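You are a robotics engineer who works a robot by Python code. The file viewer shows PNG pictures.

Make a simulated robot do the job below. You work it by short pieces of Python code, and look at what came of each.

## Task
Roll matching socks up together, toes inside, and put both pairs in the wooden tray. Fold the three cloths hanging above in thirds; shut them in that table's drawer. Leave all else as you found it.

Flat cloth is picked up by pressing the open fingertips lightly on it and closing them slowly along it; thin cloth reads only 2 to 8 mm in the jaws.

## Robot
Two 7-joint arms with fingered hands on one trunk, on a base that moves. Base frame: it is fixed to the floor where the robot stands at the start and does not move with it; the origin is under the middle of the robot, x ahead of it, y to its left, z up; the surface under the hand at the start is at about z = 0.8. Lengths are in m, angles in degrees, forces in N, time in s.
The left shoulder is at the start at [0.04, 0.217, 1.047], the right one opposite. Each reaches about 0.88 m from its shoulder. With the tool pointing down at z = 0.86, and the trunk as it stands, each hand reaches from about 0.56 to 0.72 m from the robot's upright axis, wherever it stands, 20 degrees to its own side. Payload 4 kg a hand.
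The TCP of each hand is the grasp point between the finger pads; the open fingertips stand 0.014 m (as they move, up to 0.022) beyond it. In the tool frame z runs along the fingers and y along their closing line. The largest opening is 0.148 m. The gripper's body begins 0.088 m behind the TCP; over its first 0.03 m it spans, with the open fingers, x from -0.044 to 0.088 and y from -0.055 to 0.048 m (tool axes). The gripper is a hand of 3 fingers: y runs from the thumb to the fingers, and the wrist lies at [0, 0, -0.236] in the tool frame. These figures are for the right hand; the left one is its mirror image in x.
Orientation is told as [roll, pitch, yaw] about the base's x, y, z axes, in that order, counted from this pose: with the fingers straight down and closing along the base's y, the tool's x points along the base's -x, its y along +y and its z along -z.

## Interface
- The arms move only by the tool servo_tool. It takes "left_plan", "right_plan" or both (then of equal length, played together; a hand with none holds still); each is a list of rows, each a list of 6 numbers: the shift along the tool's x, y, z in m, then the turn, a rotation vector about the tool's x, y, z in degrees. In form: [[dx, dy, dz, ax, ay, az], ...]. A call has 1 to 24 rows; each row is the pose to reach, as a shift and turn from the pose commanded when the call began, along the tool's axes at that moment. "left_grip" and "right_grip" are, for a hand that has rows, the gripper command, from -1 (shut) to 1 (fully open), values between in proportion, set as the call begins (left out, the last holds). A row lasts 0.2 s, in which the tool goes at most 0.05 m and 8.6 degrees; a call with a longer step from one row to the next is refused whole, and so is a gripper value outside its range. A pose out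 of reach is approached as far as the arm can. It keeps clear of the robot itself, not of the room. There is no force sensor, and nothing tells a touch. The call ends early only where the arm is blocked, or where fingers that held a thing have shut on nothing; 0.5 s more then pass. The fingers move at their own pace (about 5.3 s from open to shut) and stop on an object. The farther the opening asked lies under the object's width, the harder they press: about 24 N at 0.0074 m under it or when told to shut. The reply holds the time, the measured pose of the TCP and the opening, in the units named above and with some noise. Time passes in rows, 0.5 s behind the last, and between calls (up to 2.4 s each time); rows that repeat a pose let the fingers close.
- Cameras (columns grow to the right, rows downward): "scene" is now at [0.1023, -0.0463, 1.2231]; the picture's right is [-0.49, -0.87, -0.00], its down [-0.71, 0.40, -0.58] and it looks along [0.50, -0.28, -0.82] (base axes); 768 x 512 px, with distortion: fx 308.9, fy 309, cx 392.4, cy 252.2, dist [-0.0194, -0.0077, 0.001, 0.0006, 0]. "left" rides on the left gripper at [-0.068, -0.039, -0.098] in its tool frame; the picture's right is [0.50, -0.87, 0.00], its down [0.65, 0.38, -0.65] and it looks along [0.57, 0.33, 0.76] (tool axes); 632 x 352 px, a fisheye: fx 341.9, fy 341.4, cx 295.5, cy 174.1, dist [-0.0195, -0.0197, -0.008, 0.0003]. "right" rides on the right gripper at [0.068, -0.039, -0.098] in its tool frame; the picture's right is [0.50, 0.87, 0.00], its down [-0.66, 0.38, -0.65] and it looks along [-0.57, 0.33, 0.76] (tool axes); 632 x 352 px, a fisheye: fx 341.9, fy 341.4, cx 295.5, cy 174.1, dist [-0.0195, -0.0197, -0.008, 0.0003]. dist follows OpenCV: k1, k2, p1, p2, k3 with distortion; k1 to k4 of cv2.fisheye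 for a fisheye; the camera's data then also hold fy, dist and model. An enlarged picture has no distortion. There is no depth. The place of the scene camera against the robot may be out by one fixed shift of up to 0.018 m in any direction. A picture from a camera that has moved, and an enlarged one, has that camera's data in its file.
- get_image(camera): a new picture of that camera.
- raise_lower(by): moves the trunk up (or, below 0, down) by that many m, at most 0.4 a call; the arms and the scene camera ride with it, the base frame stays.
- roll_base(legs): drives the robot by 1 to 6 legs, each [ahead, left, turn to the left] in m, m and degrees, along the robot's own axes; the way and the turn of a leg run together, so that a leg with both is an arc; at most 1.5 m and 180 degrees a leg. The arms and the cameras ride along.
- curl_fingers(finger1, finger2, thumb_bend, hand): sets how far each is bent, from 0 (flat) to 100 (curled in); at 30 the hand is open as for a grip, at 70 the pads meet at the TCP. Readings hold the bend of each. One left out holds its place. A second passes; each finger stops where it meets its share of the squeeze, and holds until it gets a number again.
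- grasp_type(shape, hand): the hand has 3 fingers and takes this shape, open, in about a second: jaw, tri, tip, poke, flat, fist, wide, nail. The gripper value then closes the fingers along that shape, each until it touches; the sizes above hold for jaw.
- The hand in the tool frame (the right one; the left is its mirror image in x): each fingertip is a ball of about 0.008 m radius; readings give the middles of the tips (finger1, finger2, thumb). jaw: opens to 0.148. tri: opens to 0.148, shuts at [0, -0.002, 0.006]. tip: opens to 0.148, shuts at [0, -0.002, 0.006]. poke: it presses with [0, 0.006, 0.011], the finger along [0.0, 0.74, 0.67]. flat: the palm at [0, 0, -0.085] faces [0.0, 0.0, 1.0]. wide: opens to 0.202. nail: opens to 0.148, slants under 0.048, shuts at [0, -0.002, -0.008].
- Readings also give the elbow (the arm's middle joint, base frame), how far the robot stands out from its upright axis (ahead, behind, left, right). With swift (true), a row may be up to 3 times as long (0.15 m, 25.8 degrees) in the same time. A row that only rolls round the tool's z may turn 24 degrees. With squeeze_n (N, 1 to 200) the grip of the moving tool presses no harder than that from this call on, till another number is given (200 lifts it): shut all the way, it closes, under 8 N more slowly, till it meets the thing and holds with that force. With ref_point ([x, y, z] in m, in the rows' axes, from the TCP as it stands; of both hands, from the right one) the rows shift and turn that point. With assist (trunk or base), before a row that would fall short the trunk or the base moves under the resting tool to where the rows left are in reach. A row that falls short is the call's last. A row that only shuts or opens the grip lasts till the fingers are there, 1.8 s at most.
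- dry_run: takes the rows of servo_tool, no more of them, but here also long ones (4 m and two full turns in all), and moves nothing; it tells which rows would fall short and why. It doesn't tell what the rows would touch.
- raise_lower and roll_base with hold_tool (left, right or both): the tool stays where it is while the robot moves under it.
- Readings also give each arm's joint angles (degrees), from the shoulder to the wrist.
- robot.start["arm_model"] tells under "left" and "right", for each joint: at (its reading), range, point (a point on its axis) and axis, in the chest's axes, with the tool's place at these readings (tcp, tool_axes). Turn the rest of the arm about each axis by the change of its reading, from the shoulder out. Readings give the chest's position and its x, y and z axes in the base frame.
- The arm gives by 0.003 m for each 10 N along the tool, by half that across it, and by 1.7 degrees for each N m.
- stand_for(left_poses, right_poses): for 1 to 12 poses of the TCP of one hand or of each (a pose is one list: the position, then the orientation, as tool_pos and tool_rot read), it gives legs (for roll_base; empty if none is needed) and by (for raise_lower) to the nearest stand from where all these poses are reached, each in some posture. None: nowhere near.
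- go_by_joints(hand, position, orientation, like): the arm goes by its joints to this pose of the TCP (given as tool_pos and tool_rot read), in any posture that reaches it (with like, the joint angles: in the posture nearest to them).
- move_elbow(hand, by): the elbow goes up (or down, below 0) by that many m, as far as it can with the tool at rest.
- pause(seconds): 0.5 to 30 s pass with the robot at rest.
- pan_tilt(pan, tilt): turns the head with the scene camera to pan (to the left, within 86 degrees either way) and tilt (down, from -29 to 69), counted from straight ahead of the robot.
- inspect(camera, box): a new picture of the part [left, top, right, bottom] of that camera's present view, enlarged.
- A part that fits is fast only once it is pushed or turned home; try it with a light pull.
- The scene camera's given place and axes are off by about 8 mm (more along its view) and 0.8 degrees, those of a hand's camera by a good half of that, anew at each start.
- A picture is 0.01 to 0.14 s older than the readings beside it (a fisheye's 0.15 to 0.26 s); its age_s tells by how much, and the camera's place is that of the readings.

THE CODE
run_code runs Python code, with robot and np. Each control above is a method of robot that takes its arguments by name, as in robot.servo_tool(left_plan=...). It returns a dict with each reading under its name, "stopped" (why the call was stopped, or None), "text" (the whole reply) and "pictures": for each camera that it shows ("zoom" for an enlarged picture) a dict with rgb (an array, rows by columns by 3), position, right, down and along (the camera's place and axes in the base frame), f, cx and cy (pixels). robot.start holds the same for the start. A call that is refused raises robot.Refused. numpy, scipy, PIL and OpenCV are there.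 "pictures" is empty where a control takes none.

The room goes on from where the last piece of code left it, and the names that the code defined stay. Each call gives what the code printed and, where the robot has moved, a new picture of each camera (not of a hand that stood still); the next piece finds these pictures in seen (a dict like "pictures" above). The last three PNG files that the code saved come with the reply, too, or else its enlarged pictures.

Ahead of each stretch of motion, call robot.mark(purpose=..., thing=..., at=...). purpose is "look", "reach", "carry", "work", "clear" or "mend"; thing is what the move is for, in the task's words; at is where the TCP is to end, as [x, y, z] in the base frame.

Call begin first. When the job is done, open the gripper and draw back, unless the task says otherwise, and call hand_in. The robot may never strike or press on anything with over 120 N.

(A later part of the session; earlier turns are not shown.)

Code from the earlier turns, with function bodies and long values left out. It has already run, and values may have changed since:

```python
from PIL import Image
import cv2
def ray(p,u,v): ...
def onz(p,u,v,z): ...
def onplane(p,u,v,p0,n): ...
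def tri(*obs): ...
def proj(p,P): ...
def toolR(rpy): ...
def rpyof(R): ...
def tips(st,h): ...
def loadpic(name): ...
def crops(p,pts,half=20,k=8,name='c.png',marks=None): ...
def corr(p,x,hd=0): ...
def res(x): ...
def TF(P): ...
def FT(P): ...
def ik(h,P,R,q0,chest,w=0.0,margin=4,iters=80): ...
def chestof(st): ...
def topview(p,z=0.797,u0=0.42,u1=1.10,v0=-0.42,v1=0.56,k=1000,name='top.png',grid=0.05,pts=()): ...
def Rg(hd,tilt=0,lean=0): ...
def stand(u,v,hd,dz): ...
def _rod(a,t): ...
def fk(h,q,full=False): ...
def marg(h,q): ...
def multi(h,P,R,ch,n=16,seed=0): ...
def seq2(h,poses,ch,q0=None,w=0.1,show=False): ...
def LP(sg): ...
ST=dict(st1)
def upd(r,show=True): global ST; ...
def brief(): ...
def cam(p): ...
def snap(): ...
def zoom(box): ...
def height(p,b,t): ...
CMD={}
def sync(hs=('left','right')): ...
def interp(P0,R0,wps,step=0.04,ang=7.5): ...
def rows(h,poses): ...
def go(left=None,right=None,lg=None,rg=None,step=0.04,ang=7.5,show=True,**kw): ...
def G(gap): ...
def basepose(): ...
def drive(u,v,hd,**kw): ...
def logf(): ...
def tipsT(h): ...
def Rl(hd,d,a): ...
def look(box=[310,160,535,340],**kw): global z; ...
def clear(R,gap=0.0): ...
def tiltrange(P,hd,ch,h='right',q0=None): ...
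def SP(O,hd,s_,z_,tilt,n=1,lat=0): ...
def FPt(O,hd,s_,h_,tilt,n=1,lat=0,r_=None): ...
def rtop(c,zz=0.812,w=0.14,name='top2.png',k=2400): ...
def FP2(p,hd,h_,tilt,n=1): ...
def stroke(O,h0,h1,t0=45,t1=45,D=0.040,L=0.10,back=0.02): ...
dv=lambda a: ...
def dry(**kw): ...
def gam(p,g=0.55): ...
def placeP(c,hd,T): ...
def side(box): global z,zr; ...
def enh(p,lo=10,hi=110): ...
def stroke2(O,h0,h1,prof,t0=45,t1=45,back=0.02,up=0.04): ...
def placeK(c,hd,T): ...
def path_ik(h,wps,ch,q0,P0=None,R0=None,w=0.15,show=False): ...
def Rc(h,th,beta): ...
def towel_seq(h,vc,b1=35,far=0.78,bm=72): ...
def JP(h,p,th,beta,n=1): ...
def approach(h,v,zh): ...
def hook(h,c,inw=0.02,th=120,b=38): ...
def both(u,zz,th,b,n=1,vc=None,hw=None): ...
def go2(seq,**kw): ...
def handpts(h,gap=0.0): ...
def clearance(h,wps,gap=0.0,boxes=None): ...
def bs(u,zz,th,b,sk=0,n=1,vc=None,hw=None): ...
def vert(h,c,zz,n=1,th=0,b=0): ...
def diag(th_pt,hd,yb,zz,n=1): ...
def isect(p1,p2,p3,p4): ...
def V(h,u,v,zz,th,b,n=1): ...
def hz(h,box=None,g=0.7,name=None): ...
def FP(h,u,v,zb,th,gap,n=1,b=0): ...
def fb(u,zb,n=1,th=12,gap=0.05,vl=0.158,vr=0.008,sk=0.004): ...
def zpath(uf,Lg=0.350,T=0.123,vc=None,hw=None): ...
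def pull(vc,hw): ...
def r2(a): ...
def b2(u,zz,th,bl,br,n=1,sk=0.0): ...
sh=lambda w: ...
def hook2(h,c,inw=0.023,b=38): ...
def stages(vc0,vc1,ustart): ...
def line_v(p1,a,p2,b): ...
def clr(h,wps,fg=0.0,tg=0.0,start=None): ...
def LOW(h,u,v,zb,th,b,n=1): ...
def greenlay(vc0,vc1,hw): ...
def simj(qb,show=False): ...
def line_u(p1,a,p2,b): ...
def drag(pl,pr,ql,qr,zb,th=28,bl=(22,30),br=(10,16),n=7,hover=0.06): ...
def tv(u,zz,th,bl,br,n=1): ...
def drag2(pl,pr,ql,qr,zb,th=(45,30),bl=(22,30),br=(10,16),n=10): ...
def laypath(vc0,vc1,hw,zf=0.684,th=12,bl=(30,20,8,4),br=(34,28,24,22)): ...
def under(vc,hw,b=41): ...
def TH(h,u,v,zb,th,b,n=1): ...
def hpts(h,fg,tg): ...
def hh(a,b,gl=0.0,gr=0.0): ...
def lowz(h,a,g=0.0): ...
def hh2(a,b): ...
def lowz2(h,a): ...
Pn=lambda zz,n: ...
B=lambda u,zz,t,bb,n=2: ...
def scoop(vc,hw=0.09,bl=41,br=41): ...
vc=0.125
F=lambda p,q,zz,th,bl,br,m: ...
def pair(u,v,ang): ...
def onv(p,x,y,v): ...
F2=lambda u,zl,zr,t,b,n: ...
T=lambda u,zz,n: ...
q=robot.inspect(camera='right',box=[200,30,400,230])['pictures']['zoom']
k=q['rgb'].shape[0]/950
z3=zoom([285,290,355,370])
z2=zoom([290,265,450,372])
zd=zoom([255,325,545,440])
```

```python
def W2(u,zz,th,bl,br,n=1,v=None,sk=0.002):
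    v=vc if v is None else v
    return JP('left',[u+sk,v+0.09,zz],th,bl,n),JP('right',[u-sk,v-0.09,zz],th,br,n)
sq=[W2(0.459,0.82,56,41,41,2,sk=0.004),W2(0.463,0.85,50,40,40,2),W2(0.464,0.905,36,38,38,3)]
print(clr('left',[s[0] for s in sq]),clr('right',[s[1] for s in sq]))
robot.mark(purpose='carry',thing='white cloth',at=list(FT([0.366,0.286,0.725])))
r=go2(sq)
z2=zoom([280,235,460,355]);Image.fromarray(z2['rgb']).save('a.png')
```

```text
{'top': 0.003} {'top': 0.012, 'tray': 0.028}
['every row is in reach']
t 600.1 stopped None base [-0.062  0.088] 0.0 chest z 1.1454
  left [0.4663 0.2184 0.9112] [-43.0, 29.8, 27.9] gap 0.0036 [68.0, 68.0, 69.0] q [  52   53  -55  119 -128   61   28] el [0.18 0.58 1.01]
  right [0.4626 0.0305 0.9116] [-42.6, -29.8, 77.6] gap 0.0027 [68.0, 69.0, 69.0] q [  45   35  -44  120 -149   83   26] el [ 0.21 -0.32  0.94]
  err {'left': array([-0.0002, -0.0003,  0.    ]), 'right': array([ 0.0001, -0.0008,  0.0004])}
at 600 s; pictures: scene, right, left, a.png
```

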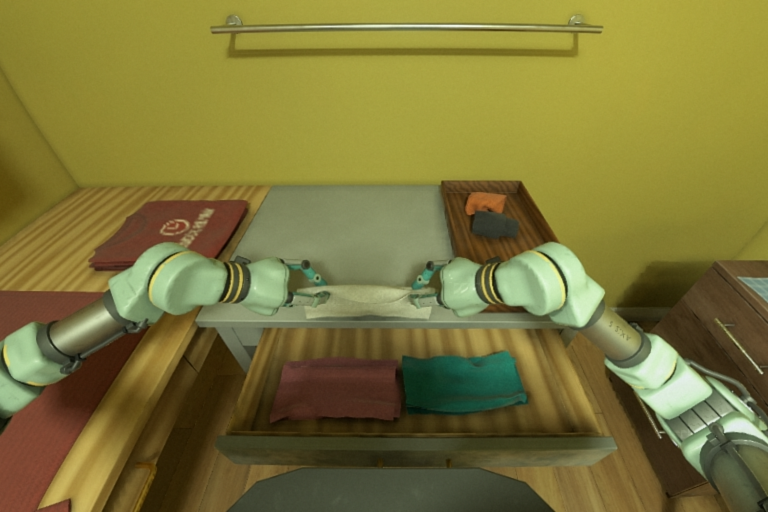

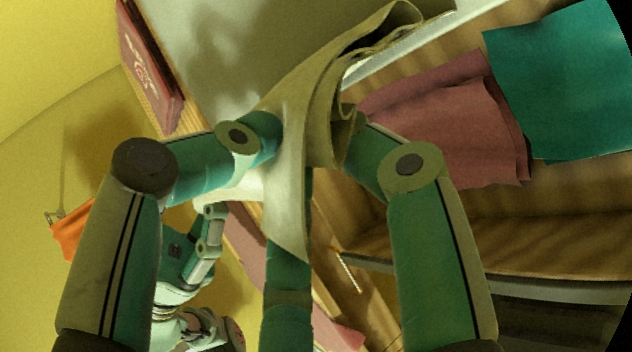

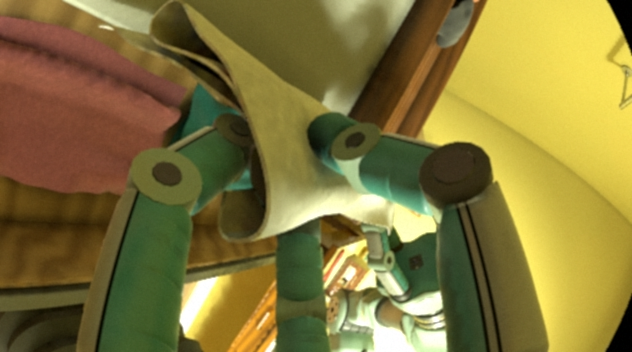

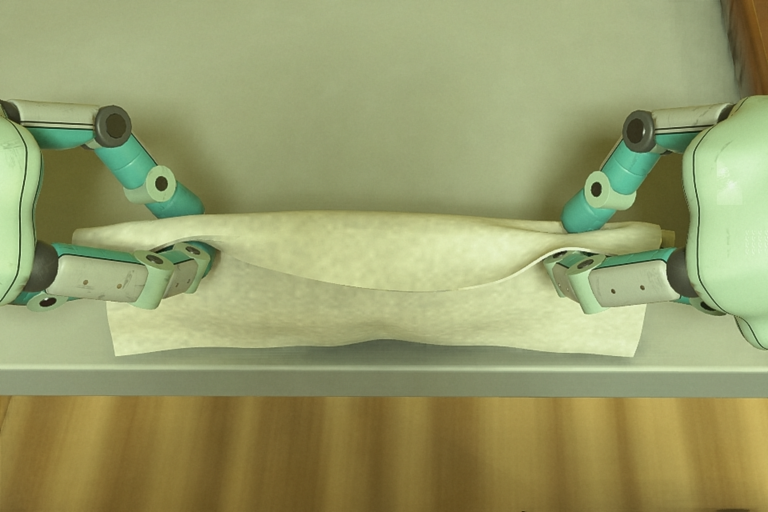

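```python
sq=[W2(0.445,0.91,36,36,38,2,v=0.145),W2(0.436,0.875,34,32,37,3,v=0.188),W2(0.438,0.822,33,29,36,3,v=0.196)]
print(clr('left',[s[0] for s in sq]),clr('right',[s[1] for s in sq]))
r=go2(sq)
z2=zoom([255,280,425,425]);Image.fromarray(gam(z2,0.8)['rgb']).save('a.png')
qa=hz('right',[290,0,560,180],0.7,'b.png');qb=hz('left',[40,0,310,180],0.7,'c.png')
```

```text
{} {}
['every row is in reach']
t 602.9 stopped None base [-0.062  0.088] 0.0 chest z 1.1452
  left [0.441  0.2893 0.8285] [-36.5, 24.1, 36.2] gap 0.0036 [68.0, 68.0, 69.0] q [  44   60  -58  119 -134   57   30] el [0.13 0.61 1.01]
  right [0.4367 0.1019 0.8281] [-38.9, -29.4, 74.7] gap 0.0027 [68.0, 69.0, 69.0] q [  38   25  -53  117 -164   81   32] el [ 0.2  -0.27  0.89]
  err {'left': array([ 0.0005,  0.0004, -0.0001]), 'right': array([-0.    , -0.0005, -0.0001])}
at 603 s; pictures: scene, right, left, a.png, b.png, c.png
```

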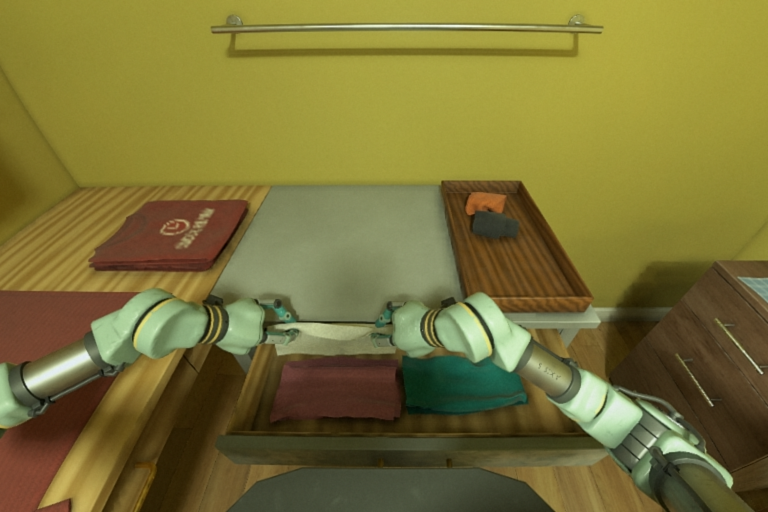

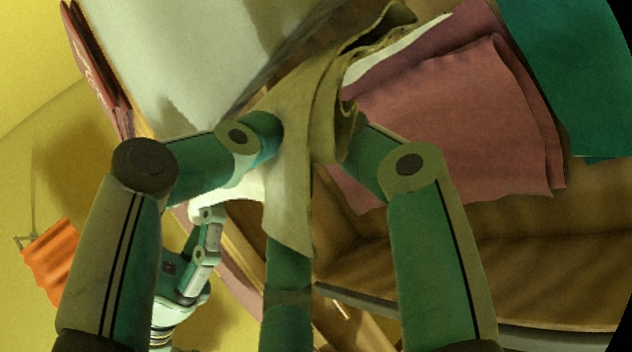

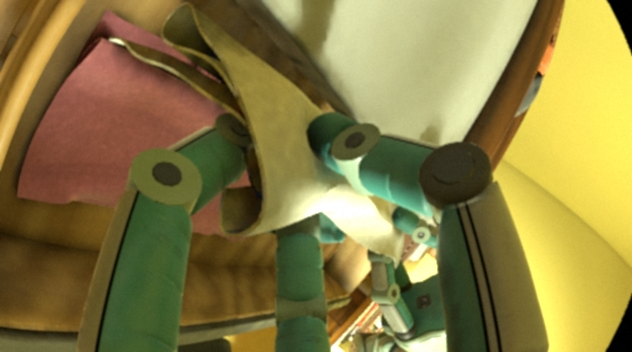

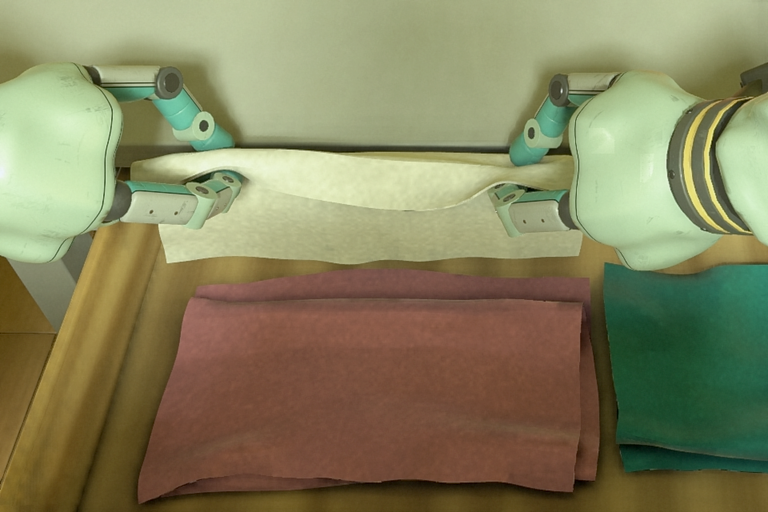

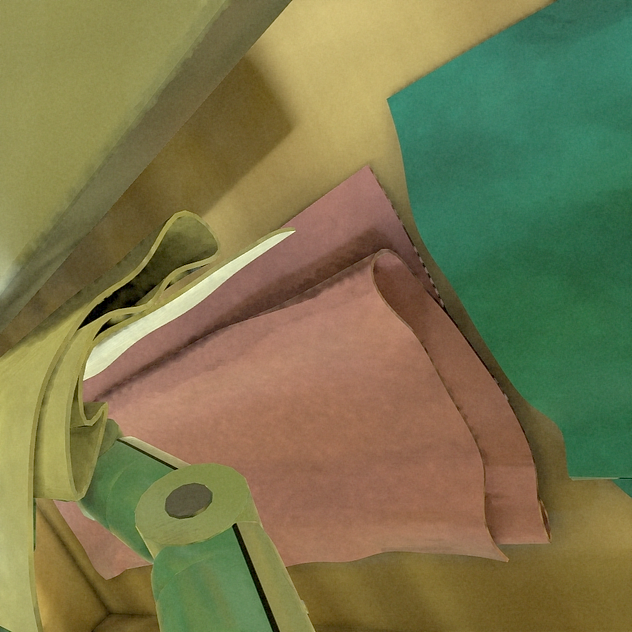

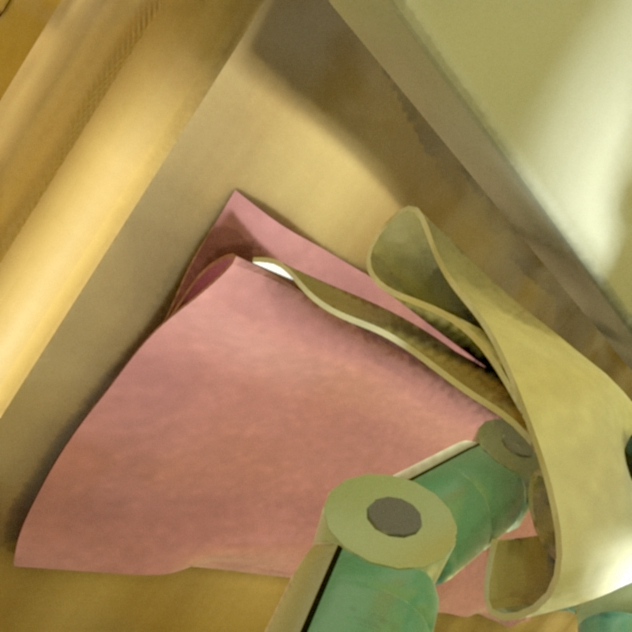

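```python
def tri2(A):
    M=np.zeros((3,3));b=np.zeros(3)
    for p,x,y in A:
        o,d=ray(p,x,y);d=d/np.linalg.norm(d);Pj=np.eye(3)-np.outer(d,d);M+=Pj;b+=Pj@o
    X=np.linalg.solve(M,b);e=[np.linalg.norm(np.cross(X-ray(p,x,y)[0],ray(p,x,y)[1]/np.linalg.norm(ray(p,x,y)[1]))) for p,x,y in A]
    return np.round(TF(X),4),np.round(e,4)
print('L corner',tri2([(z2,168,262),(qb,254,260)]));print('R corner',tri2([(z2,581,255),(qa,294,231)]))
print('pink far L',tri2([(z2,198,286),(qb,235,191)]),'fold L',tri2([(z2,190,297),(qb,233,256)]),'hem L',tri2([(z2,140,502),(qb,15,566)]))
print('pink far R',tri2([(z2,589,278),(qa,369,167)]),'fold R',tri2([(z2,582,302),(qa,378,254)]),'hem R',tri2([(z2,572,491),(qa,507,560)]))
print('fold L',onv(qb,385,235,0.326),'fold R',onv(qa,205,225,0.066))
```

```text
L corner (array([0.4367, 0.3328, 0.7266]), array([0.0023, 0.0023]))
R corner (array([0.4493, 0.0729, 0.7196]), array([0.0032, 0.0032]))
pink far L (array([0.4482, 0.3282, 0.6767]), array([0.002, 0.002])) fold L (array([0.4318, 0.3253, 0.6928]), array([0.0018, 0.0018])) hem L (array([0.3102, 0.325 , 0.6875]), array([0.0033, 0.0033]))
pink far R (array([0.4531, 0.067 , 0.6826]), array([0.0024, 0.0024])) fold R (array([0.4305, 0.0716, 0.6922]), array([0.0018, 0.0018])) hem R (array([0.3163, 0.0796, 0.693 ]), array([0.0028, 0.0028]))
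fold L [0.4594 0.326  0.7551] fold R [0.4632 0.066  0.7665]
at 603 s; pictures: none, as the robot has not moved
```

```python
v_=0.191
lay=[W2(0.440,0.787,31,26,33,3,v_,0.004),W2(0.434,0.768,29,22,31,3,v_,0.003),W2(0.416,0.757,25,16,28,2,v_),W2(0.394,0.743,21,10,25,2,v_),W2(0.379,0.729,19,7,22,2,v_),W2(0.375,0.725,18,6,22,2,v_)]
rel=[W2(0.366,0.726,16,6,22,5,v_),W2(0.352,0.739,13,6,22,2,v_),W2(0.350,0.785,10,10,24,2,v_),W2(0.35,0.86,14,20,28,3,v_)]
print(clr('left',[s[0] for s in lay]),clr('right',[s[1] for s in lay]))
st=lambda k:(FT(lay[-1][k][0]),lay[-1][k][1])
print(clr('left',[s[0] for s in rel],0.024,0.024,st(0)),clr('right',[s[1] for s in rel],0.024,0.024,st(1)))
dry(left=[s[0] for s in lay+rel],right=[s[1] for s in lay+rel])
ch=(np.array(ST['chest position']),np.array(ST['chest axes']).T)
for k,h in enumerate(('left','right')): print(path_ik(h,[s[k] for s in lay+rel],ch,ST[h+'_joint angles'],show=True))
```

```text
{'wallL': 0.016, 'top': 0.007, 'cloths': 0.011} {'top': 0.013, 'cloths': 0.01}
{'wallL': 0.011, 'floor': 0.03, 'cloths': 0.009} {'floor': 0.025, 'cloths': 0.004}
['every row is in reach']
    [0.44 0.28 0.79] [  44   57  -62  115 -140   59   33] 24 [0.15 0.59 0.99]
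    [0.44 0.28 0.77] [  45   55  -66  116 -147   63   37] 17 [0.15 0.59 0.99]
    [0.42 0.28 0.76] [  50   54  -72  119 -153   73   42] 11 [0.17 0.58 1.  ]
    [0.4  0.28 0.75] [  55   51  -80  120 -158   81   47] 6 [0.19 0.57 1.  ]
    [0.38 0.28 0.74] [  58   50  -87  121 -160   83   52] 4 [0.2  0.56 1.01]
    [0.38 0.28 0.73] [  61   49  -92  121 -159   83   54] 5 [0.21 0.56 1.02]
    [0.37 0.28 0.73] [  64   50  -95  121 -156   82   56] 8 [0.21 0.56 1.03]
    [0.36 0.28 0.75] [  67   50  -97  123 -152   83   56] 12 [0.22 0.56 1.04]
    [0.35 0.28 0.79] [  73   53  -95  125 -140   82   52] 19 [0.21 0.58 1.07]
    [0.35 0.28 0.83] [  75   58  -91  129 -134   78   50] 15 [0.19 0.6  1.09]
    [0.35 0.28 0.87] [  77   62  -87  131 -128   75   47] 13 [0.17 0.61 1.1 ]
(4, array([  77,   62,  -87,  131, -128,   75,   47]), np.float64(0.99))
    [0.44 0.1  0.79] [  42   28  -62  113 -162   74   40] 2 [ 0.22 -0.28  0.91]
    [0.43 0.1  0.77] [  46   28  -70  111 -162   72   47] 2 [ 0.23 -0.28  0.92]
    [0.42 0.1  0.76] [  51   28  -77  112 -162   74   54] 2 [ 0.24 -0.28  0.94]
    [0.39 0.1  0.75] [  55   28  -84  113 -161   76   61] 3 [ 0.26 -0.27  0.96]
    [0.38 0.1  0.74] [  59   26  -91  113 -161   77   67] 3 [ 0.27 -0.26  0.97]
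    [0.38 0.1  0.73] [  61   26  -94  113 -160   74   70] 4 [ 0.28 -0.26  0.98]
    [0.37 0.1  0.73] [  63   26  -96  113 -157   73   72] 7 [ 0.28 -0.26  0.99]
    [0.35 0.1  0.75] [  66   26  -98  116 -153   73   74] 11 [ 0.29 -0.26  1.  ]
    [0.35 0.1  0.79] [  71   28  -96  119 -143   73   73] 21 [ 0.3  -0.27  1.04]
    [0.35 0.1  0.83] [  75   29  -95  123 -142   73   75] 21 [ 0.3  -0.28  1.06]
    [0.35 0.1  0.87] [  79   31  -93  127 -141   73   77] 17 [ 0.3  -0.29  1.08]
(2, array([  79,   31,  -93,  127, -141,   73,   77]), np.float64(0.91))
at 603 s; pictures: scene
```

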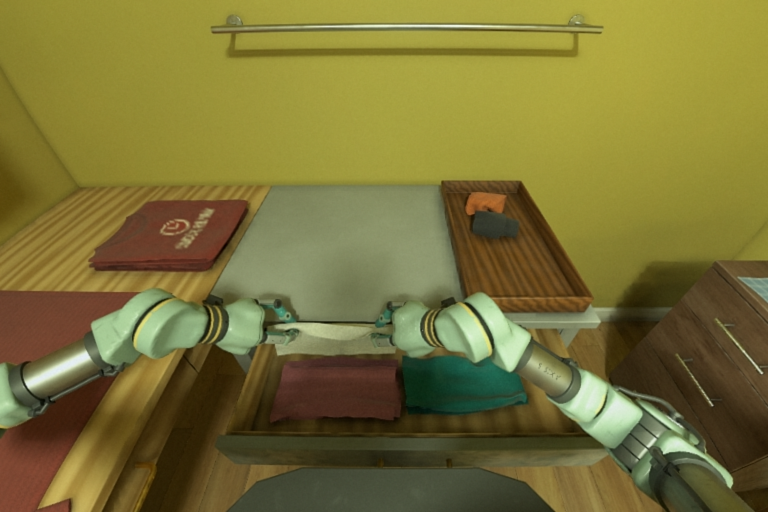

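```python
robot.mark(purpose='carry',thing='white cloth',at=list(FT(lay[-1][0][0])))
r=go2(lay[:3])
z2=zoom([255,300,425,430]);Image.fromarray(gam(z2,0.8)['rgb']).save('a.png')
qa=hz('right',[230,0,540,200],0.6,'b.png');qb=hz('left',[60,0,370,200],0.6,'c.png')
```

```text
['every row is in reach']
t 605.7 stopped None base [-0.062  0.088] 0.0 chest z 1.145
  left [0.4197 0.2826 0.764 ] [-26.0, 14.5, 46.1] gap 0.0036 [68.0, 68.0, 69.0] q [  45   53  -66  119 -154   75   39] el [0.16 0.58 0.98]
  right [0.4155 0.0973 0.7638] [-28.0, -25.2, 65.9] gap 0.0029 [68.0, 69.0, 69.0] q [  47   27  -71  113 -164   78   49] el [ 0.23 -0.28  0.92]
  err {'left': array([ 0.0006, -0.    ,  0.0001]), 'right': array([ 0.0002, -0.0009,  0.0003])}
at 606 s; pictures: scene, right, left, a.png, b.png, c.png
```

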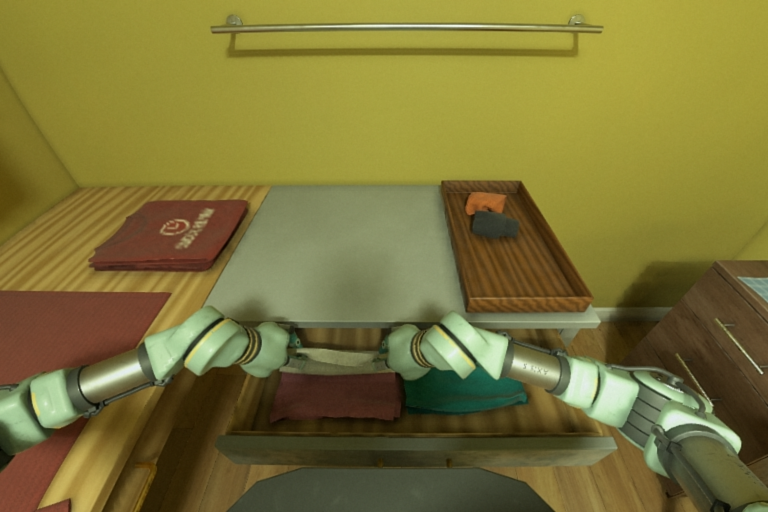

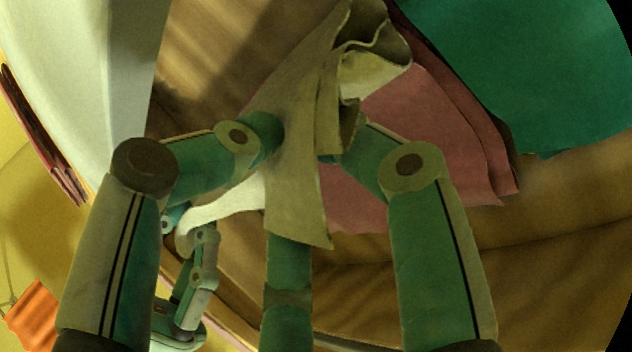

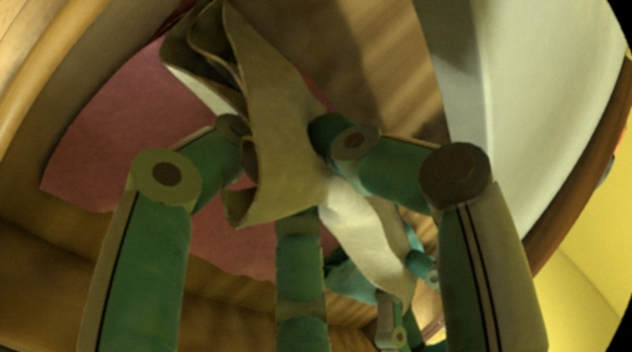

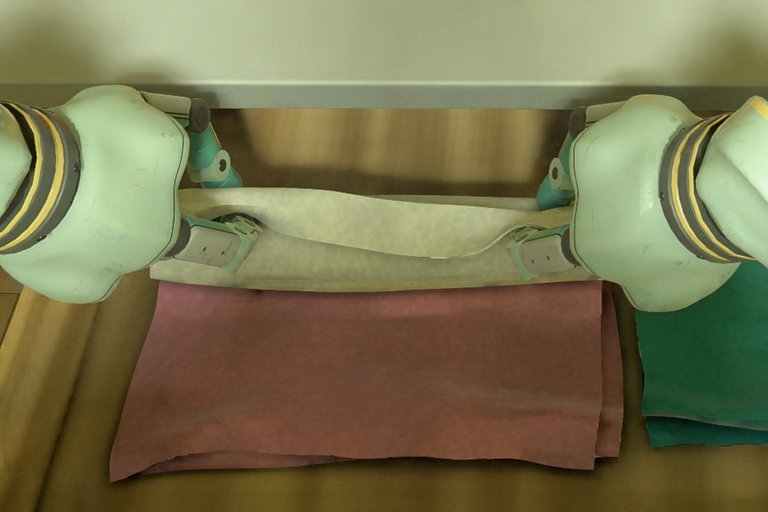

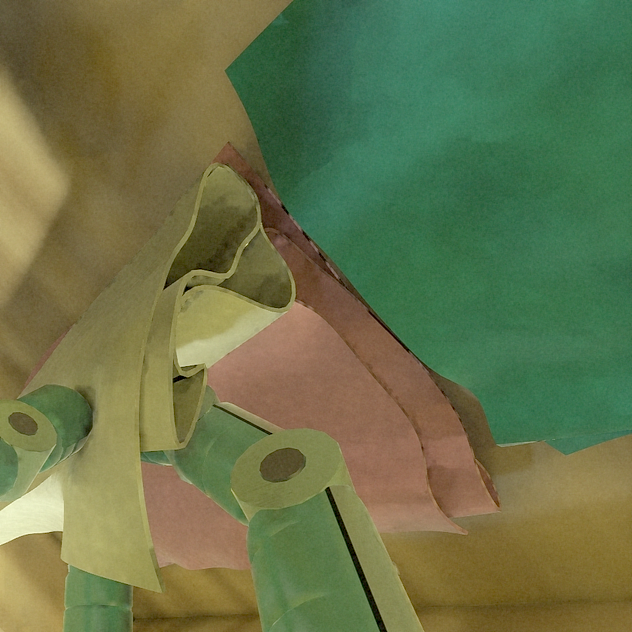

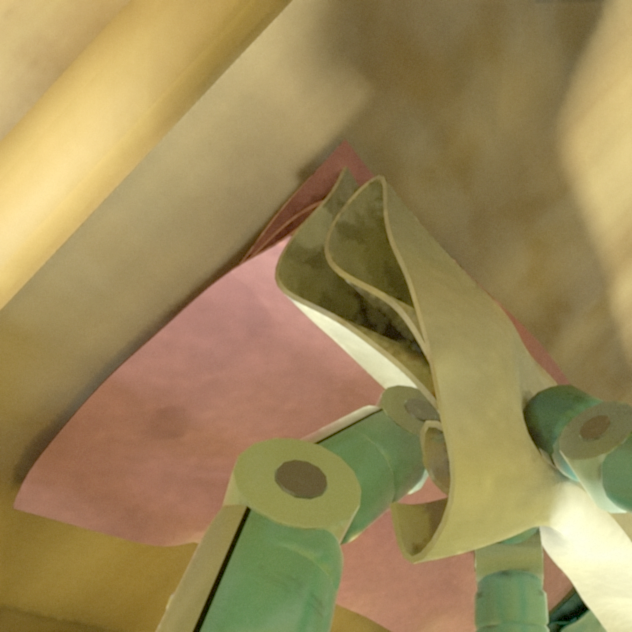

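```python
r=go2(lay[3:])
z2=zoom([255,315,425,440]);Image.fromarray(gam(z2,0.8)['rgb']).save('a.png')
qa=hz('right',[170,0,480,260],0.6,'b.png');qb=hz('left',[120,0,430,260],0.6,'c.png')
```

```text
['every row is in reach']
t 607.4 stopped None base [-0.062  0.088] 0.0 chest z 1.1453
  left [0.379  0.2816 0.7318] [-18.0, 5.6, 51.2] gap 0.0038 [68.0, 68.0, 69.0] q [  48   49  -75  122 -164   92   43] el [0.18 0.56 0.98]
  right [0.3753 0.0982 0.732 ] [-19.2, -21.0, 60.3] gap 0.0029 [68.0, 69.0, 69.0] q [  54   26  -84  114 -163   82   61] el [ 0.26 -0.27  0.95]
  err {'left': array([ 0.0001, -0.    , -0.0001]), 'right': array([ 0.0002, -0.0005,  0.0005])}
at 607 s; pictures: scene, right, left, a.png, b.png, c.png
```

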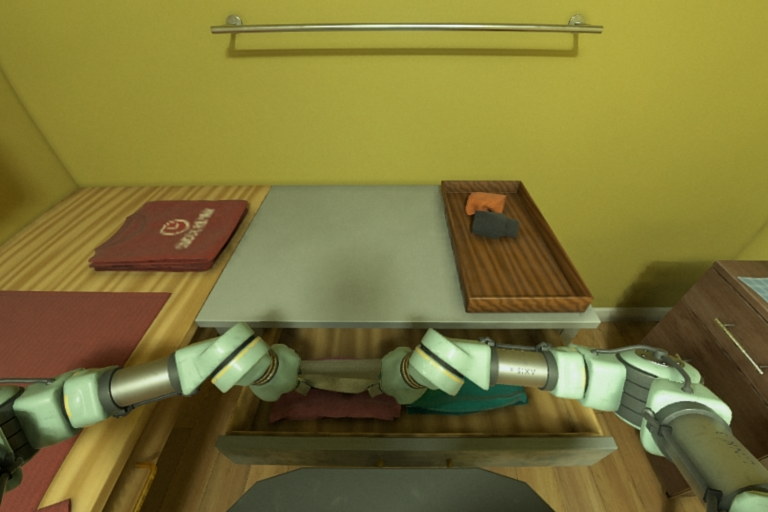

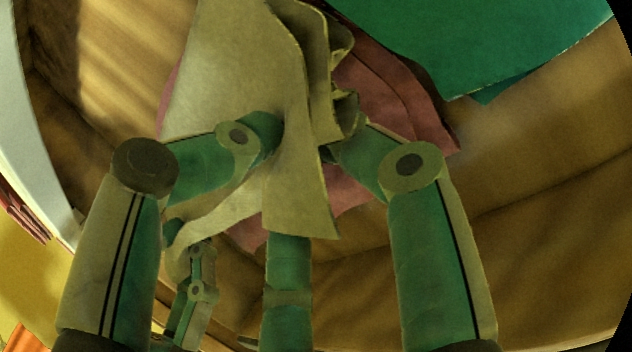

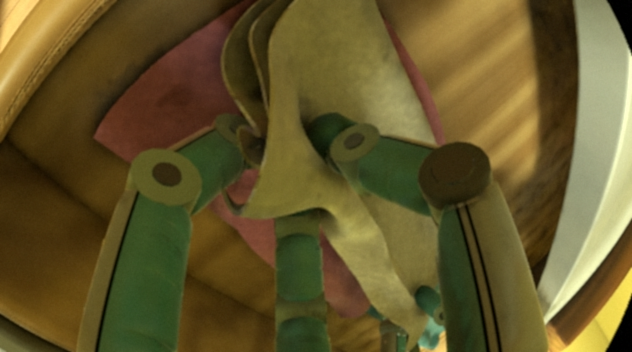

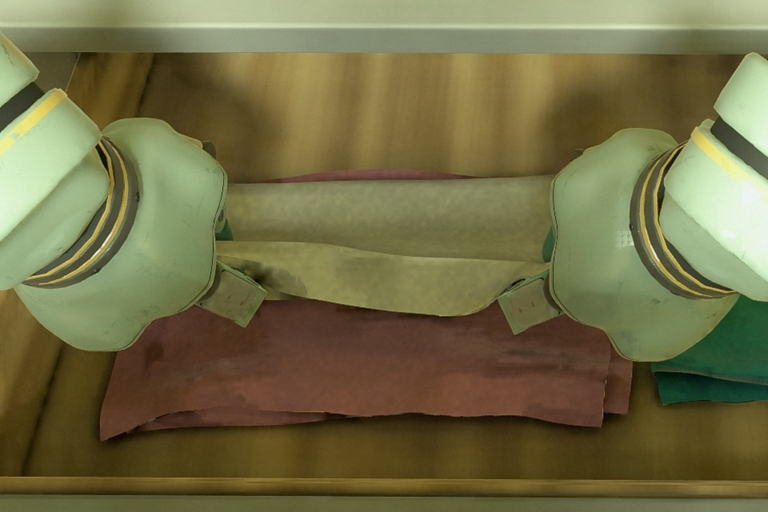

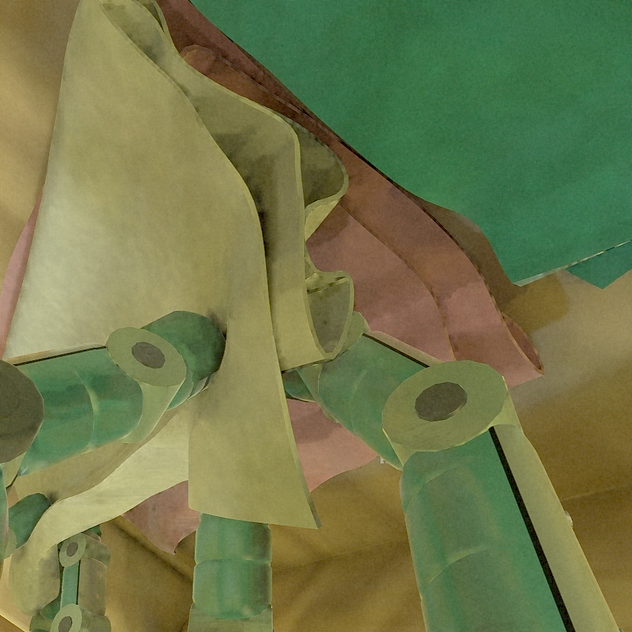

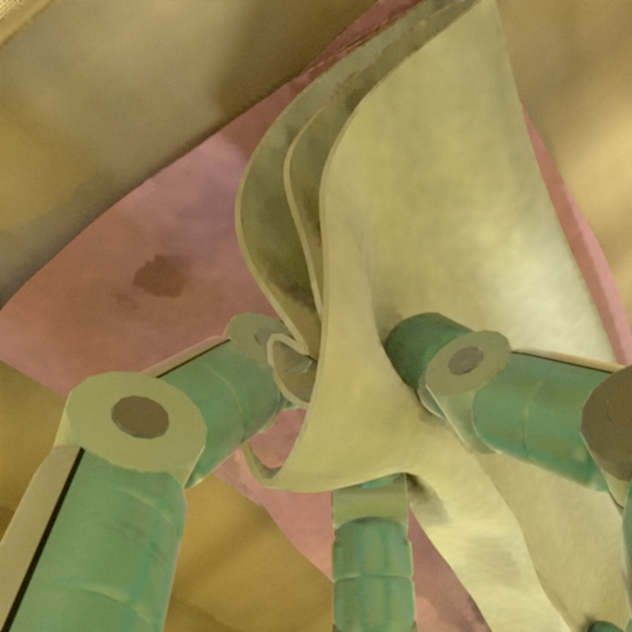

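```python
rel=[W2(0.356,0.727,16,6,22,5,v_),W2(0.340,0.738,13,6,22,2,v_),W2(0.337,0.785,10,10,24,2,v_),W2(0.34,0.87,14,20,28,3,v_)]
a=[W2(0.364,0.726,17,6,22,2,v_)]
print(clr('left',[s[0] for s in a+rel],0.024,0.024),clr('right',[s[1] for s in a+rel],0.024,0.024))
t=dry(left=[s[0] for s in a+rel],right=[s[1] for s in a+rel])
if 'every row' in t:
    go2(a,show=False)
    robot.mark(purpose='clear',thing='white cloth',at=list(FT(rel[-1][0][0])))
    r=go2(rel,lg=G(0.024),rg=G(0.024))
    zd=zoom([255,325,425,440]);Image.fromarray(gam(zd,0.8)['rgb']).save('a.png');topview(gam(zd,0.7),z=0.70,u0=0.27,u1=0.49,v0=0.02,v1=0.37,k=3000,name='b.png',grid=0.02)
```

```text
{'front': 0.026, 'wallL': 0.011, 'floor': 0.03, 'cloths': 0.009} {'front': 0.023, 'floor': 0.026, 'cloths': 0.005}
['every row is in reach']
['every row is in reach']
['every row is in reach']
t 611.4 stopped None base [-0.062  0.088] 0.0 chest z 1.1453
  left [0.3447 0.2828 0.8767] [-15.1, 19.6, 47.9] gap 0.0236 [64.0, 64.0, 63.0] q [  55   60  -58  134 -134   93   38] el [0.16 0.6  1.04]
  right [0.3402 0.0972 0.876 ] [-15.6, -26.8, 60.3] gap 0.0241 [64.0, 63.0, 63.0] q [  65   29  -75  130 -149   95   63] el [ 0.29 -0.28  1.01]
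  err {'left': array([ 0.0002, -0.0002,  0.0003]), 'right': array([-0.0004, -0.001 , -0.0001])}
at 611 s; pictures: scene, right, left, a.png, b.png
```

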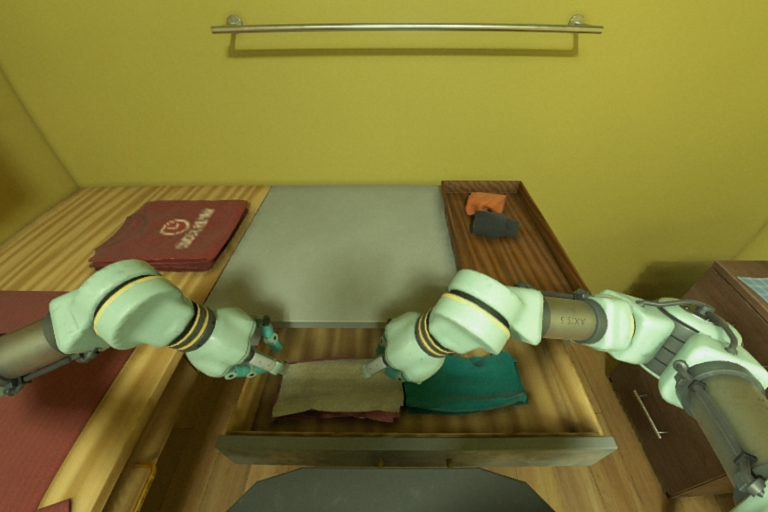

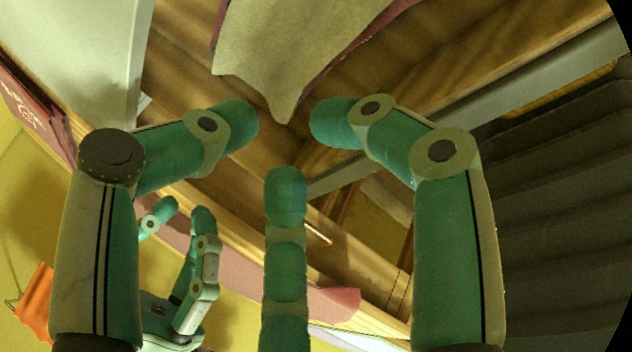

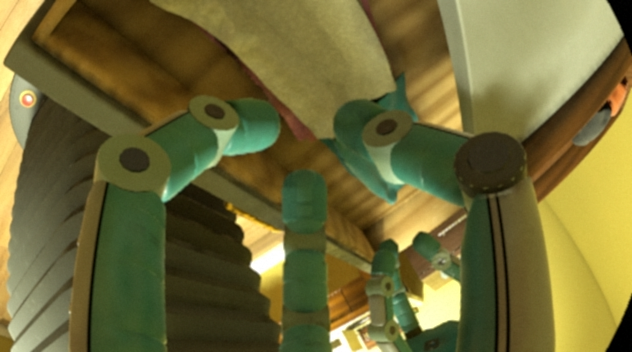

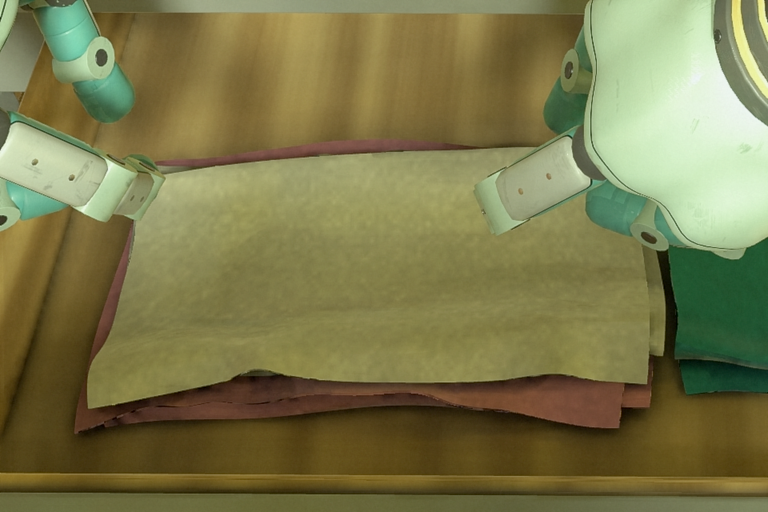

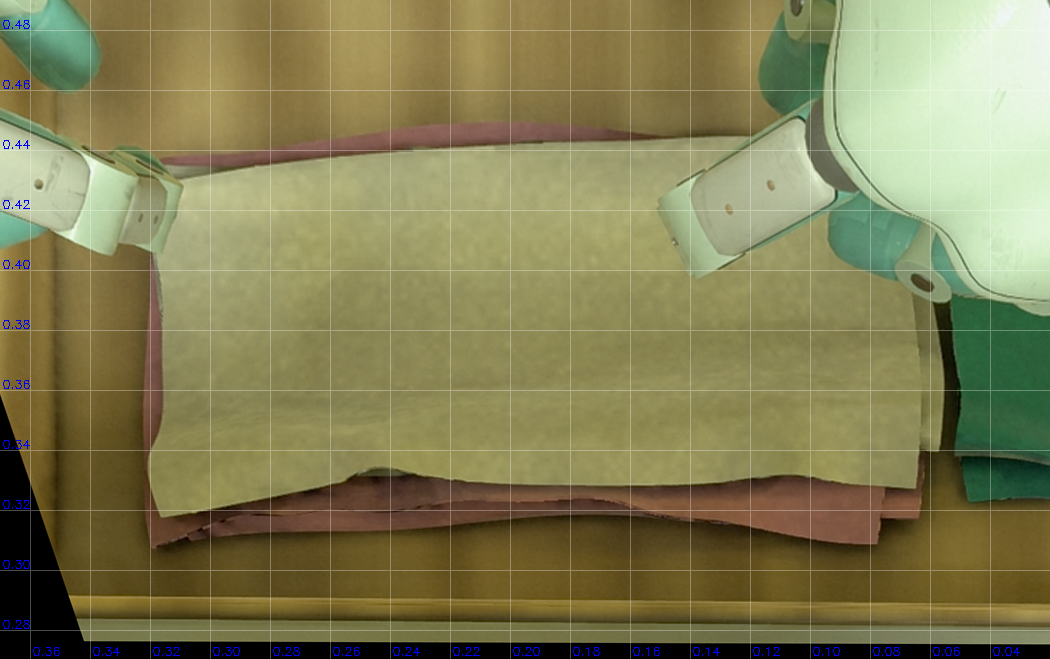

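```python
qa=hz('right',[190,0,430,140],0.7,'a.png');qb=hz('left',[140,0,420,160],0.7,'b.png')
z3=zoom([370,365,425,430]);Image.fromarray(gam(z3,0.6)['rgb']).save('c.png')
print(ST['stands out'])
```

```text
[0.46, 0.28, 0.6, 0.43]
at 611 s; pictures: a.png, b.png, c.png
```

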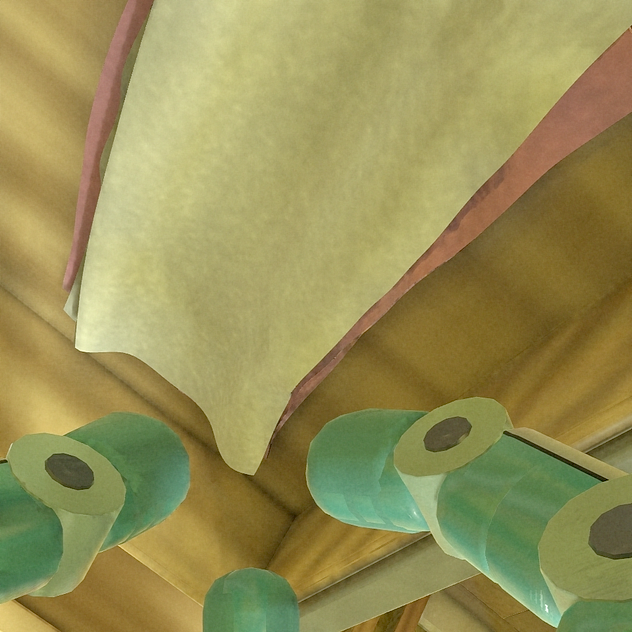

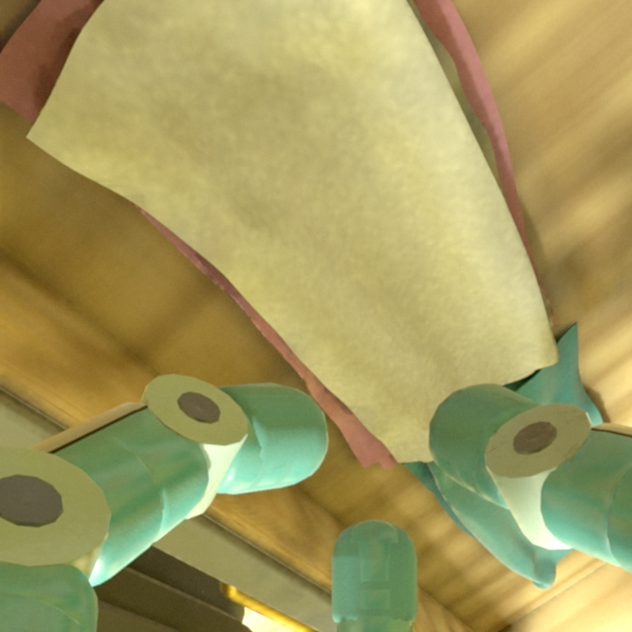

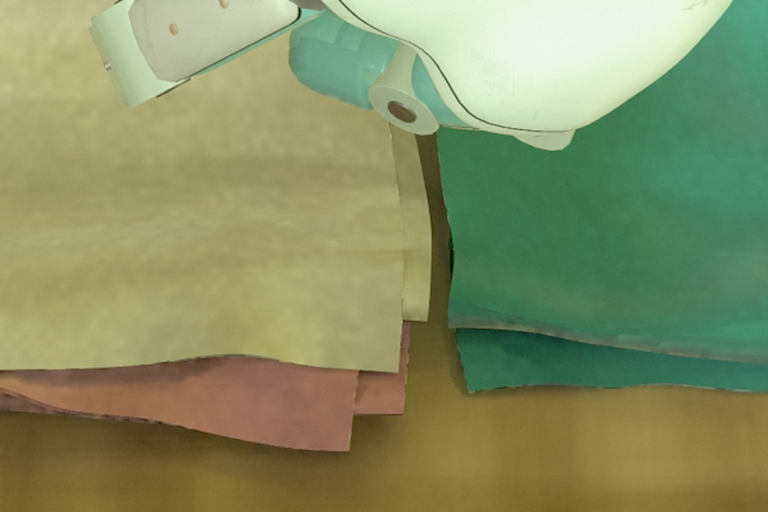

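```python
print('hem L',tri2([(zd,90,408),(qa,256,474),(qb,28,136)]),'hem R',tri2([(z3,400,372),(qb,397,462)]))
BU=-0.245
ch2=stand(BU,0.088,0,0.0993)
d=BU+0.062
P0=CMD['right'][0]+FT([d,0,0]);R0=CMD['right'][1]
def thumbfront(th,b,zc):
    # how far the hand's front stands beyond the JP point at the bar's height (bar along v, radius 6 mm); JP point at z=zc
    a=JP('right',[0,0.038,zc],th,b);A=handpts('right',0.0);PA=np.array(a[0])+TF(A[:,:3]@a[1].T);best=(-9,None)
    for i,j in[(2,1),(1,0),(0,3),(6,5),(5,4),(10,9),(9,8)]:
        for s in np.linspace(0,1,21):
            p=PA[i]*(1-s)+PA[j]*s;rr=A[i,3]*(1-s)+A[j,3]*s+0.006;dz=p[2]-0.72
            if abs(dz)<rr:
                x=p[0]+np.sqrt(rr*rr-dz*dz)
                if x>best[0]: best=(round(float(x),4),(i,j,round(float(s),2)),round(float(np.degrees(np.arcsin(-dz/rr)))))
    return best
for th in(30,35,40,45):
    print(th,[thumbfront(th,35,zc) for zc in(0.685,0.695,0.705,0.715)])
for th,b in[(35,35),(38,40),(35,45),(30,35)]:
    wp=[JP('right',[0.165,0.06,0.80],th-8,b),JP('right',[0.168,0.04,0.695],th,b),JP('right',[0.30,0.038,0.695],th,b),JP('right',[0.432,0.038,0.695],th,b)]
    print(th,b,path_ik('right',wp,ch2,ST['right_joint angles'],P0,R0,show=(th==38)))
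```

```text
hem L (array([0.3168, 0.316 , 0.7078]), array([0.0035, 0.0033, 0.0017])) hem R (array([0.3311, 0.0634, 0.695 ]), array([0.002, 0.002]))
30 [(0.0378, (1, 0, 0.5), -12), (0.0359, (1, 0, 0.15), -14), (0.0325, (2, 1, 0.95), -32), (0.0262, (2, 1, 0.4), -34)]
35 [(0.0343, (1, 0, 0.4), -8), (0.0333, (1, 0, 0.0), -6), (0.0296, (2, 1, 0.8), -27), (0.0246, (2, 1, 0.25), -27)]
40 [(0.0311, (1, 0, 0.25), 0), (0.0308, (2, 1, 1.0), -10), (0.0272, (2, 1, 0.65), -21), (0.0232, (2, 1, 0.1), -19)]
45 [(0.0281, (1, 0, 0.2), 2), (0.0281, (2, 1, 1.0), -13), (0.0251, (2, 1, 0.5), -14), (0.0221, (2, 1, 0.05), -19)]
35 35 (-22, array([  52,   18,  -66,   53, -107,   39,   -7]), np.float64(0.86))
    [0.16 0.08 0.84] [  56   38  -76  131 -155   77   61] 9 [ 0.05 -0.33  0.98]
    [0.17 0.06 0.81] [  43   44  -72  129 -159   59   55] 5 [-0.01 -0.36  0.95]
    [0.17 0.05 0.75] [  29   43  -65  123 -162   52   47] 2 [-0.06 -0.36  0.91]
    [0.17 0.04 0.7 ] [  17   40  -56  115 -161   43   35] 3 [-0.1  -0.34  0.87]
    [0.21 0.04 0.7 ] [  21   37  -54  108 -152   43   27] 12 [-0.08 -0.33  0.87]
    [0.26 0.03 0.7 ] [  27   35  -55   99 -143   41   22] 21 [-0.05 -0.31  0.88]
    [0.3  0.03 0.7 ] [  34   32  -58   90 -133   38   16] 31 [-0.02 -0.3   0.89]
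    [0.34 0.03 0.7 ] [  41   30  -63   79 -121   35    8] 43 [ 0.02 -0.28  0.91]
    [0.39 0.03 0.7 ] [  46   25  -65   66 -106   34   -5] 48 [ 0.05 -0.26  0.92]
    [0.43 0.03 0.7 ] [ 51  18 -64  49 -93  37 -25] 41 [ 0.08 -0.22  0.93]
38 40 (2, array([ 51,  18, -64,  49, -93,  37, -25]), np.float64(0.87))
35 45 (14, array([ 53,  15, -64,  38, -79,  45, -42]), np.float64(0.89))
30 35 (-7, array([ 57,  17, -73,  48, -98,  41,  -9]), np.float64(0.89))
at 611 s; pictures: none, as the robot has not moved
```

```python
pl_=robot.get_image(camera='left')['pictures']['left'];pr_=robot.get_image(camera='right')['pictures']['right']
ims=[]
for p in(pl_,pr_):
    im=cv2.resize(gam(p,0.6)['rgb'],None,fx=2,fy=2)
    for u_,c in[(-0.35,(0,255,0)),(-0.55,(255,0,0)),(-0.9,(0,0,255))]:
        P=FT(np.array([[u_,v,0.0] for v in np.arange(-0.4,0.55,0.1)]))
        for x in proj(p,P):
            if np.all(np.isfinite(x)) and abs(x).max()<2000: cv2.circle(im,(int(2*x[0]),int(2*x[1])),4,c,-1)
    ims.append(im)
Image.fromarray(np.vstack(ims)).save('a.png')
for BU in(-0.17,-0.19,-0.21,-0.23,-0.245):
    ch2=stand(BU,0.088,0,0.0993);P0=CMD['right'][0]+FT([BU+0.062,0,0])
    o=[]
    for th,b in[(38,42),(36,46),(40,46),(36,50)]:
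        wp=[JP('right',[0.168,0.06,0.82],th-10,b-4),JP('right',[0.166,0.045,0.692],th,b),JP('right',[0.30,0.045,0.692],th,b),JP('right',[0.43,0.045,0.692],th+3,b-3)]
        o.append((th,b,path_ik('right',wp,ch2,ST['right_joint angles'],P0,R0)[0]))
    print(BU,o)
```

```text
-0.17 [(38, 42, -50), (36, 46, -8), (40, 46, -25), (36, 50, 4)]
-0.19 [(38, 42, -32), (36, 46, 2), (40, 46, -11), (36, 50, 8)]
-0.21 [(38, 42, -19), (36, 46, 6), (40, 46, 2), (36, 50, 11)]
-0.23 [(38, 42, -6), (36, 46, 10), (40, 46, 5), (36, 50, 13)]
-0.245 [(38, 42, 3), (36, 46, 13), (40, 46, 8), (36, 50, 14)]
at 611 s; pictures: a.png
```

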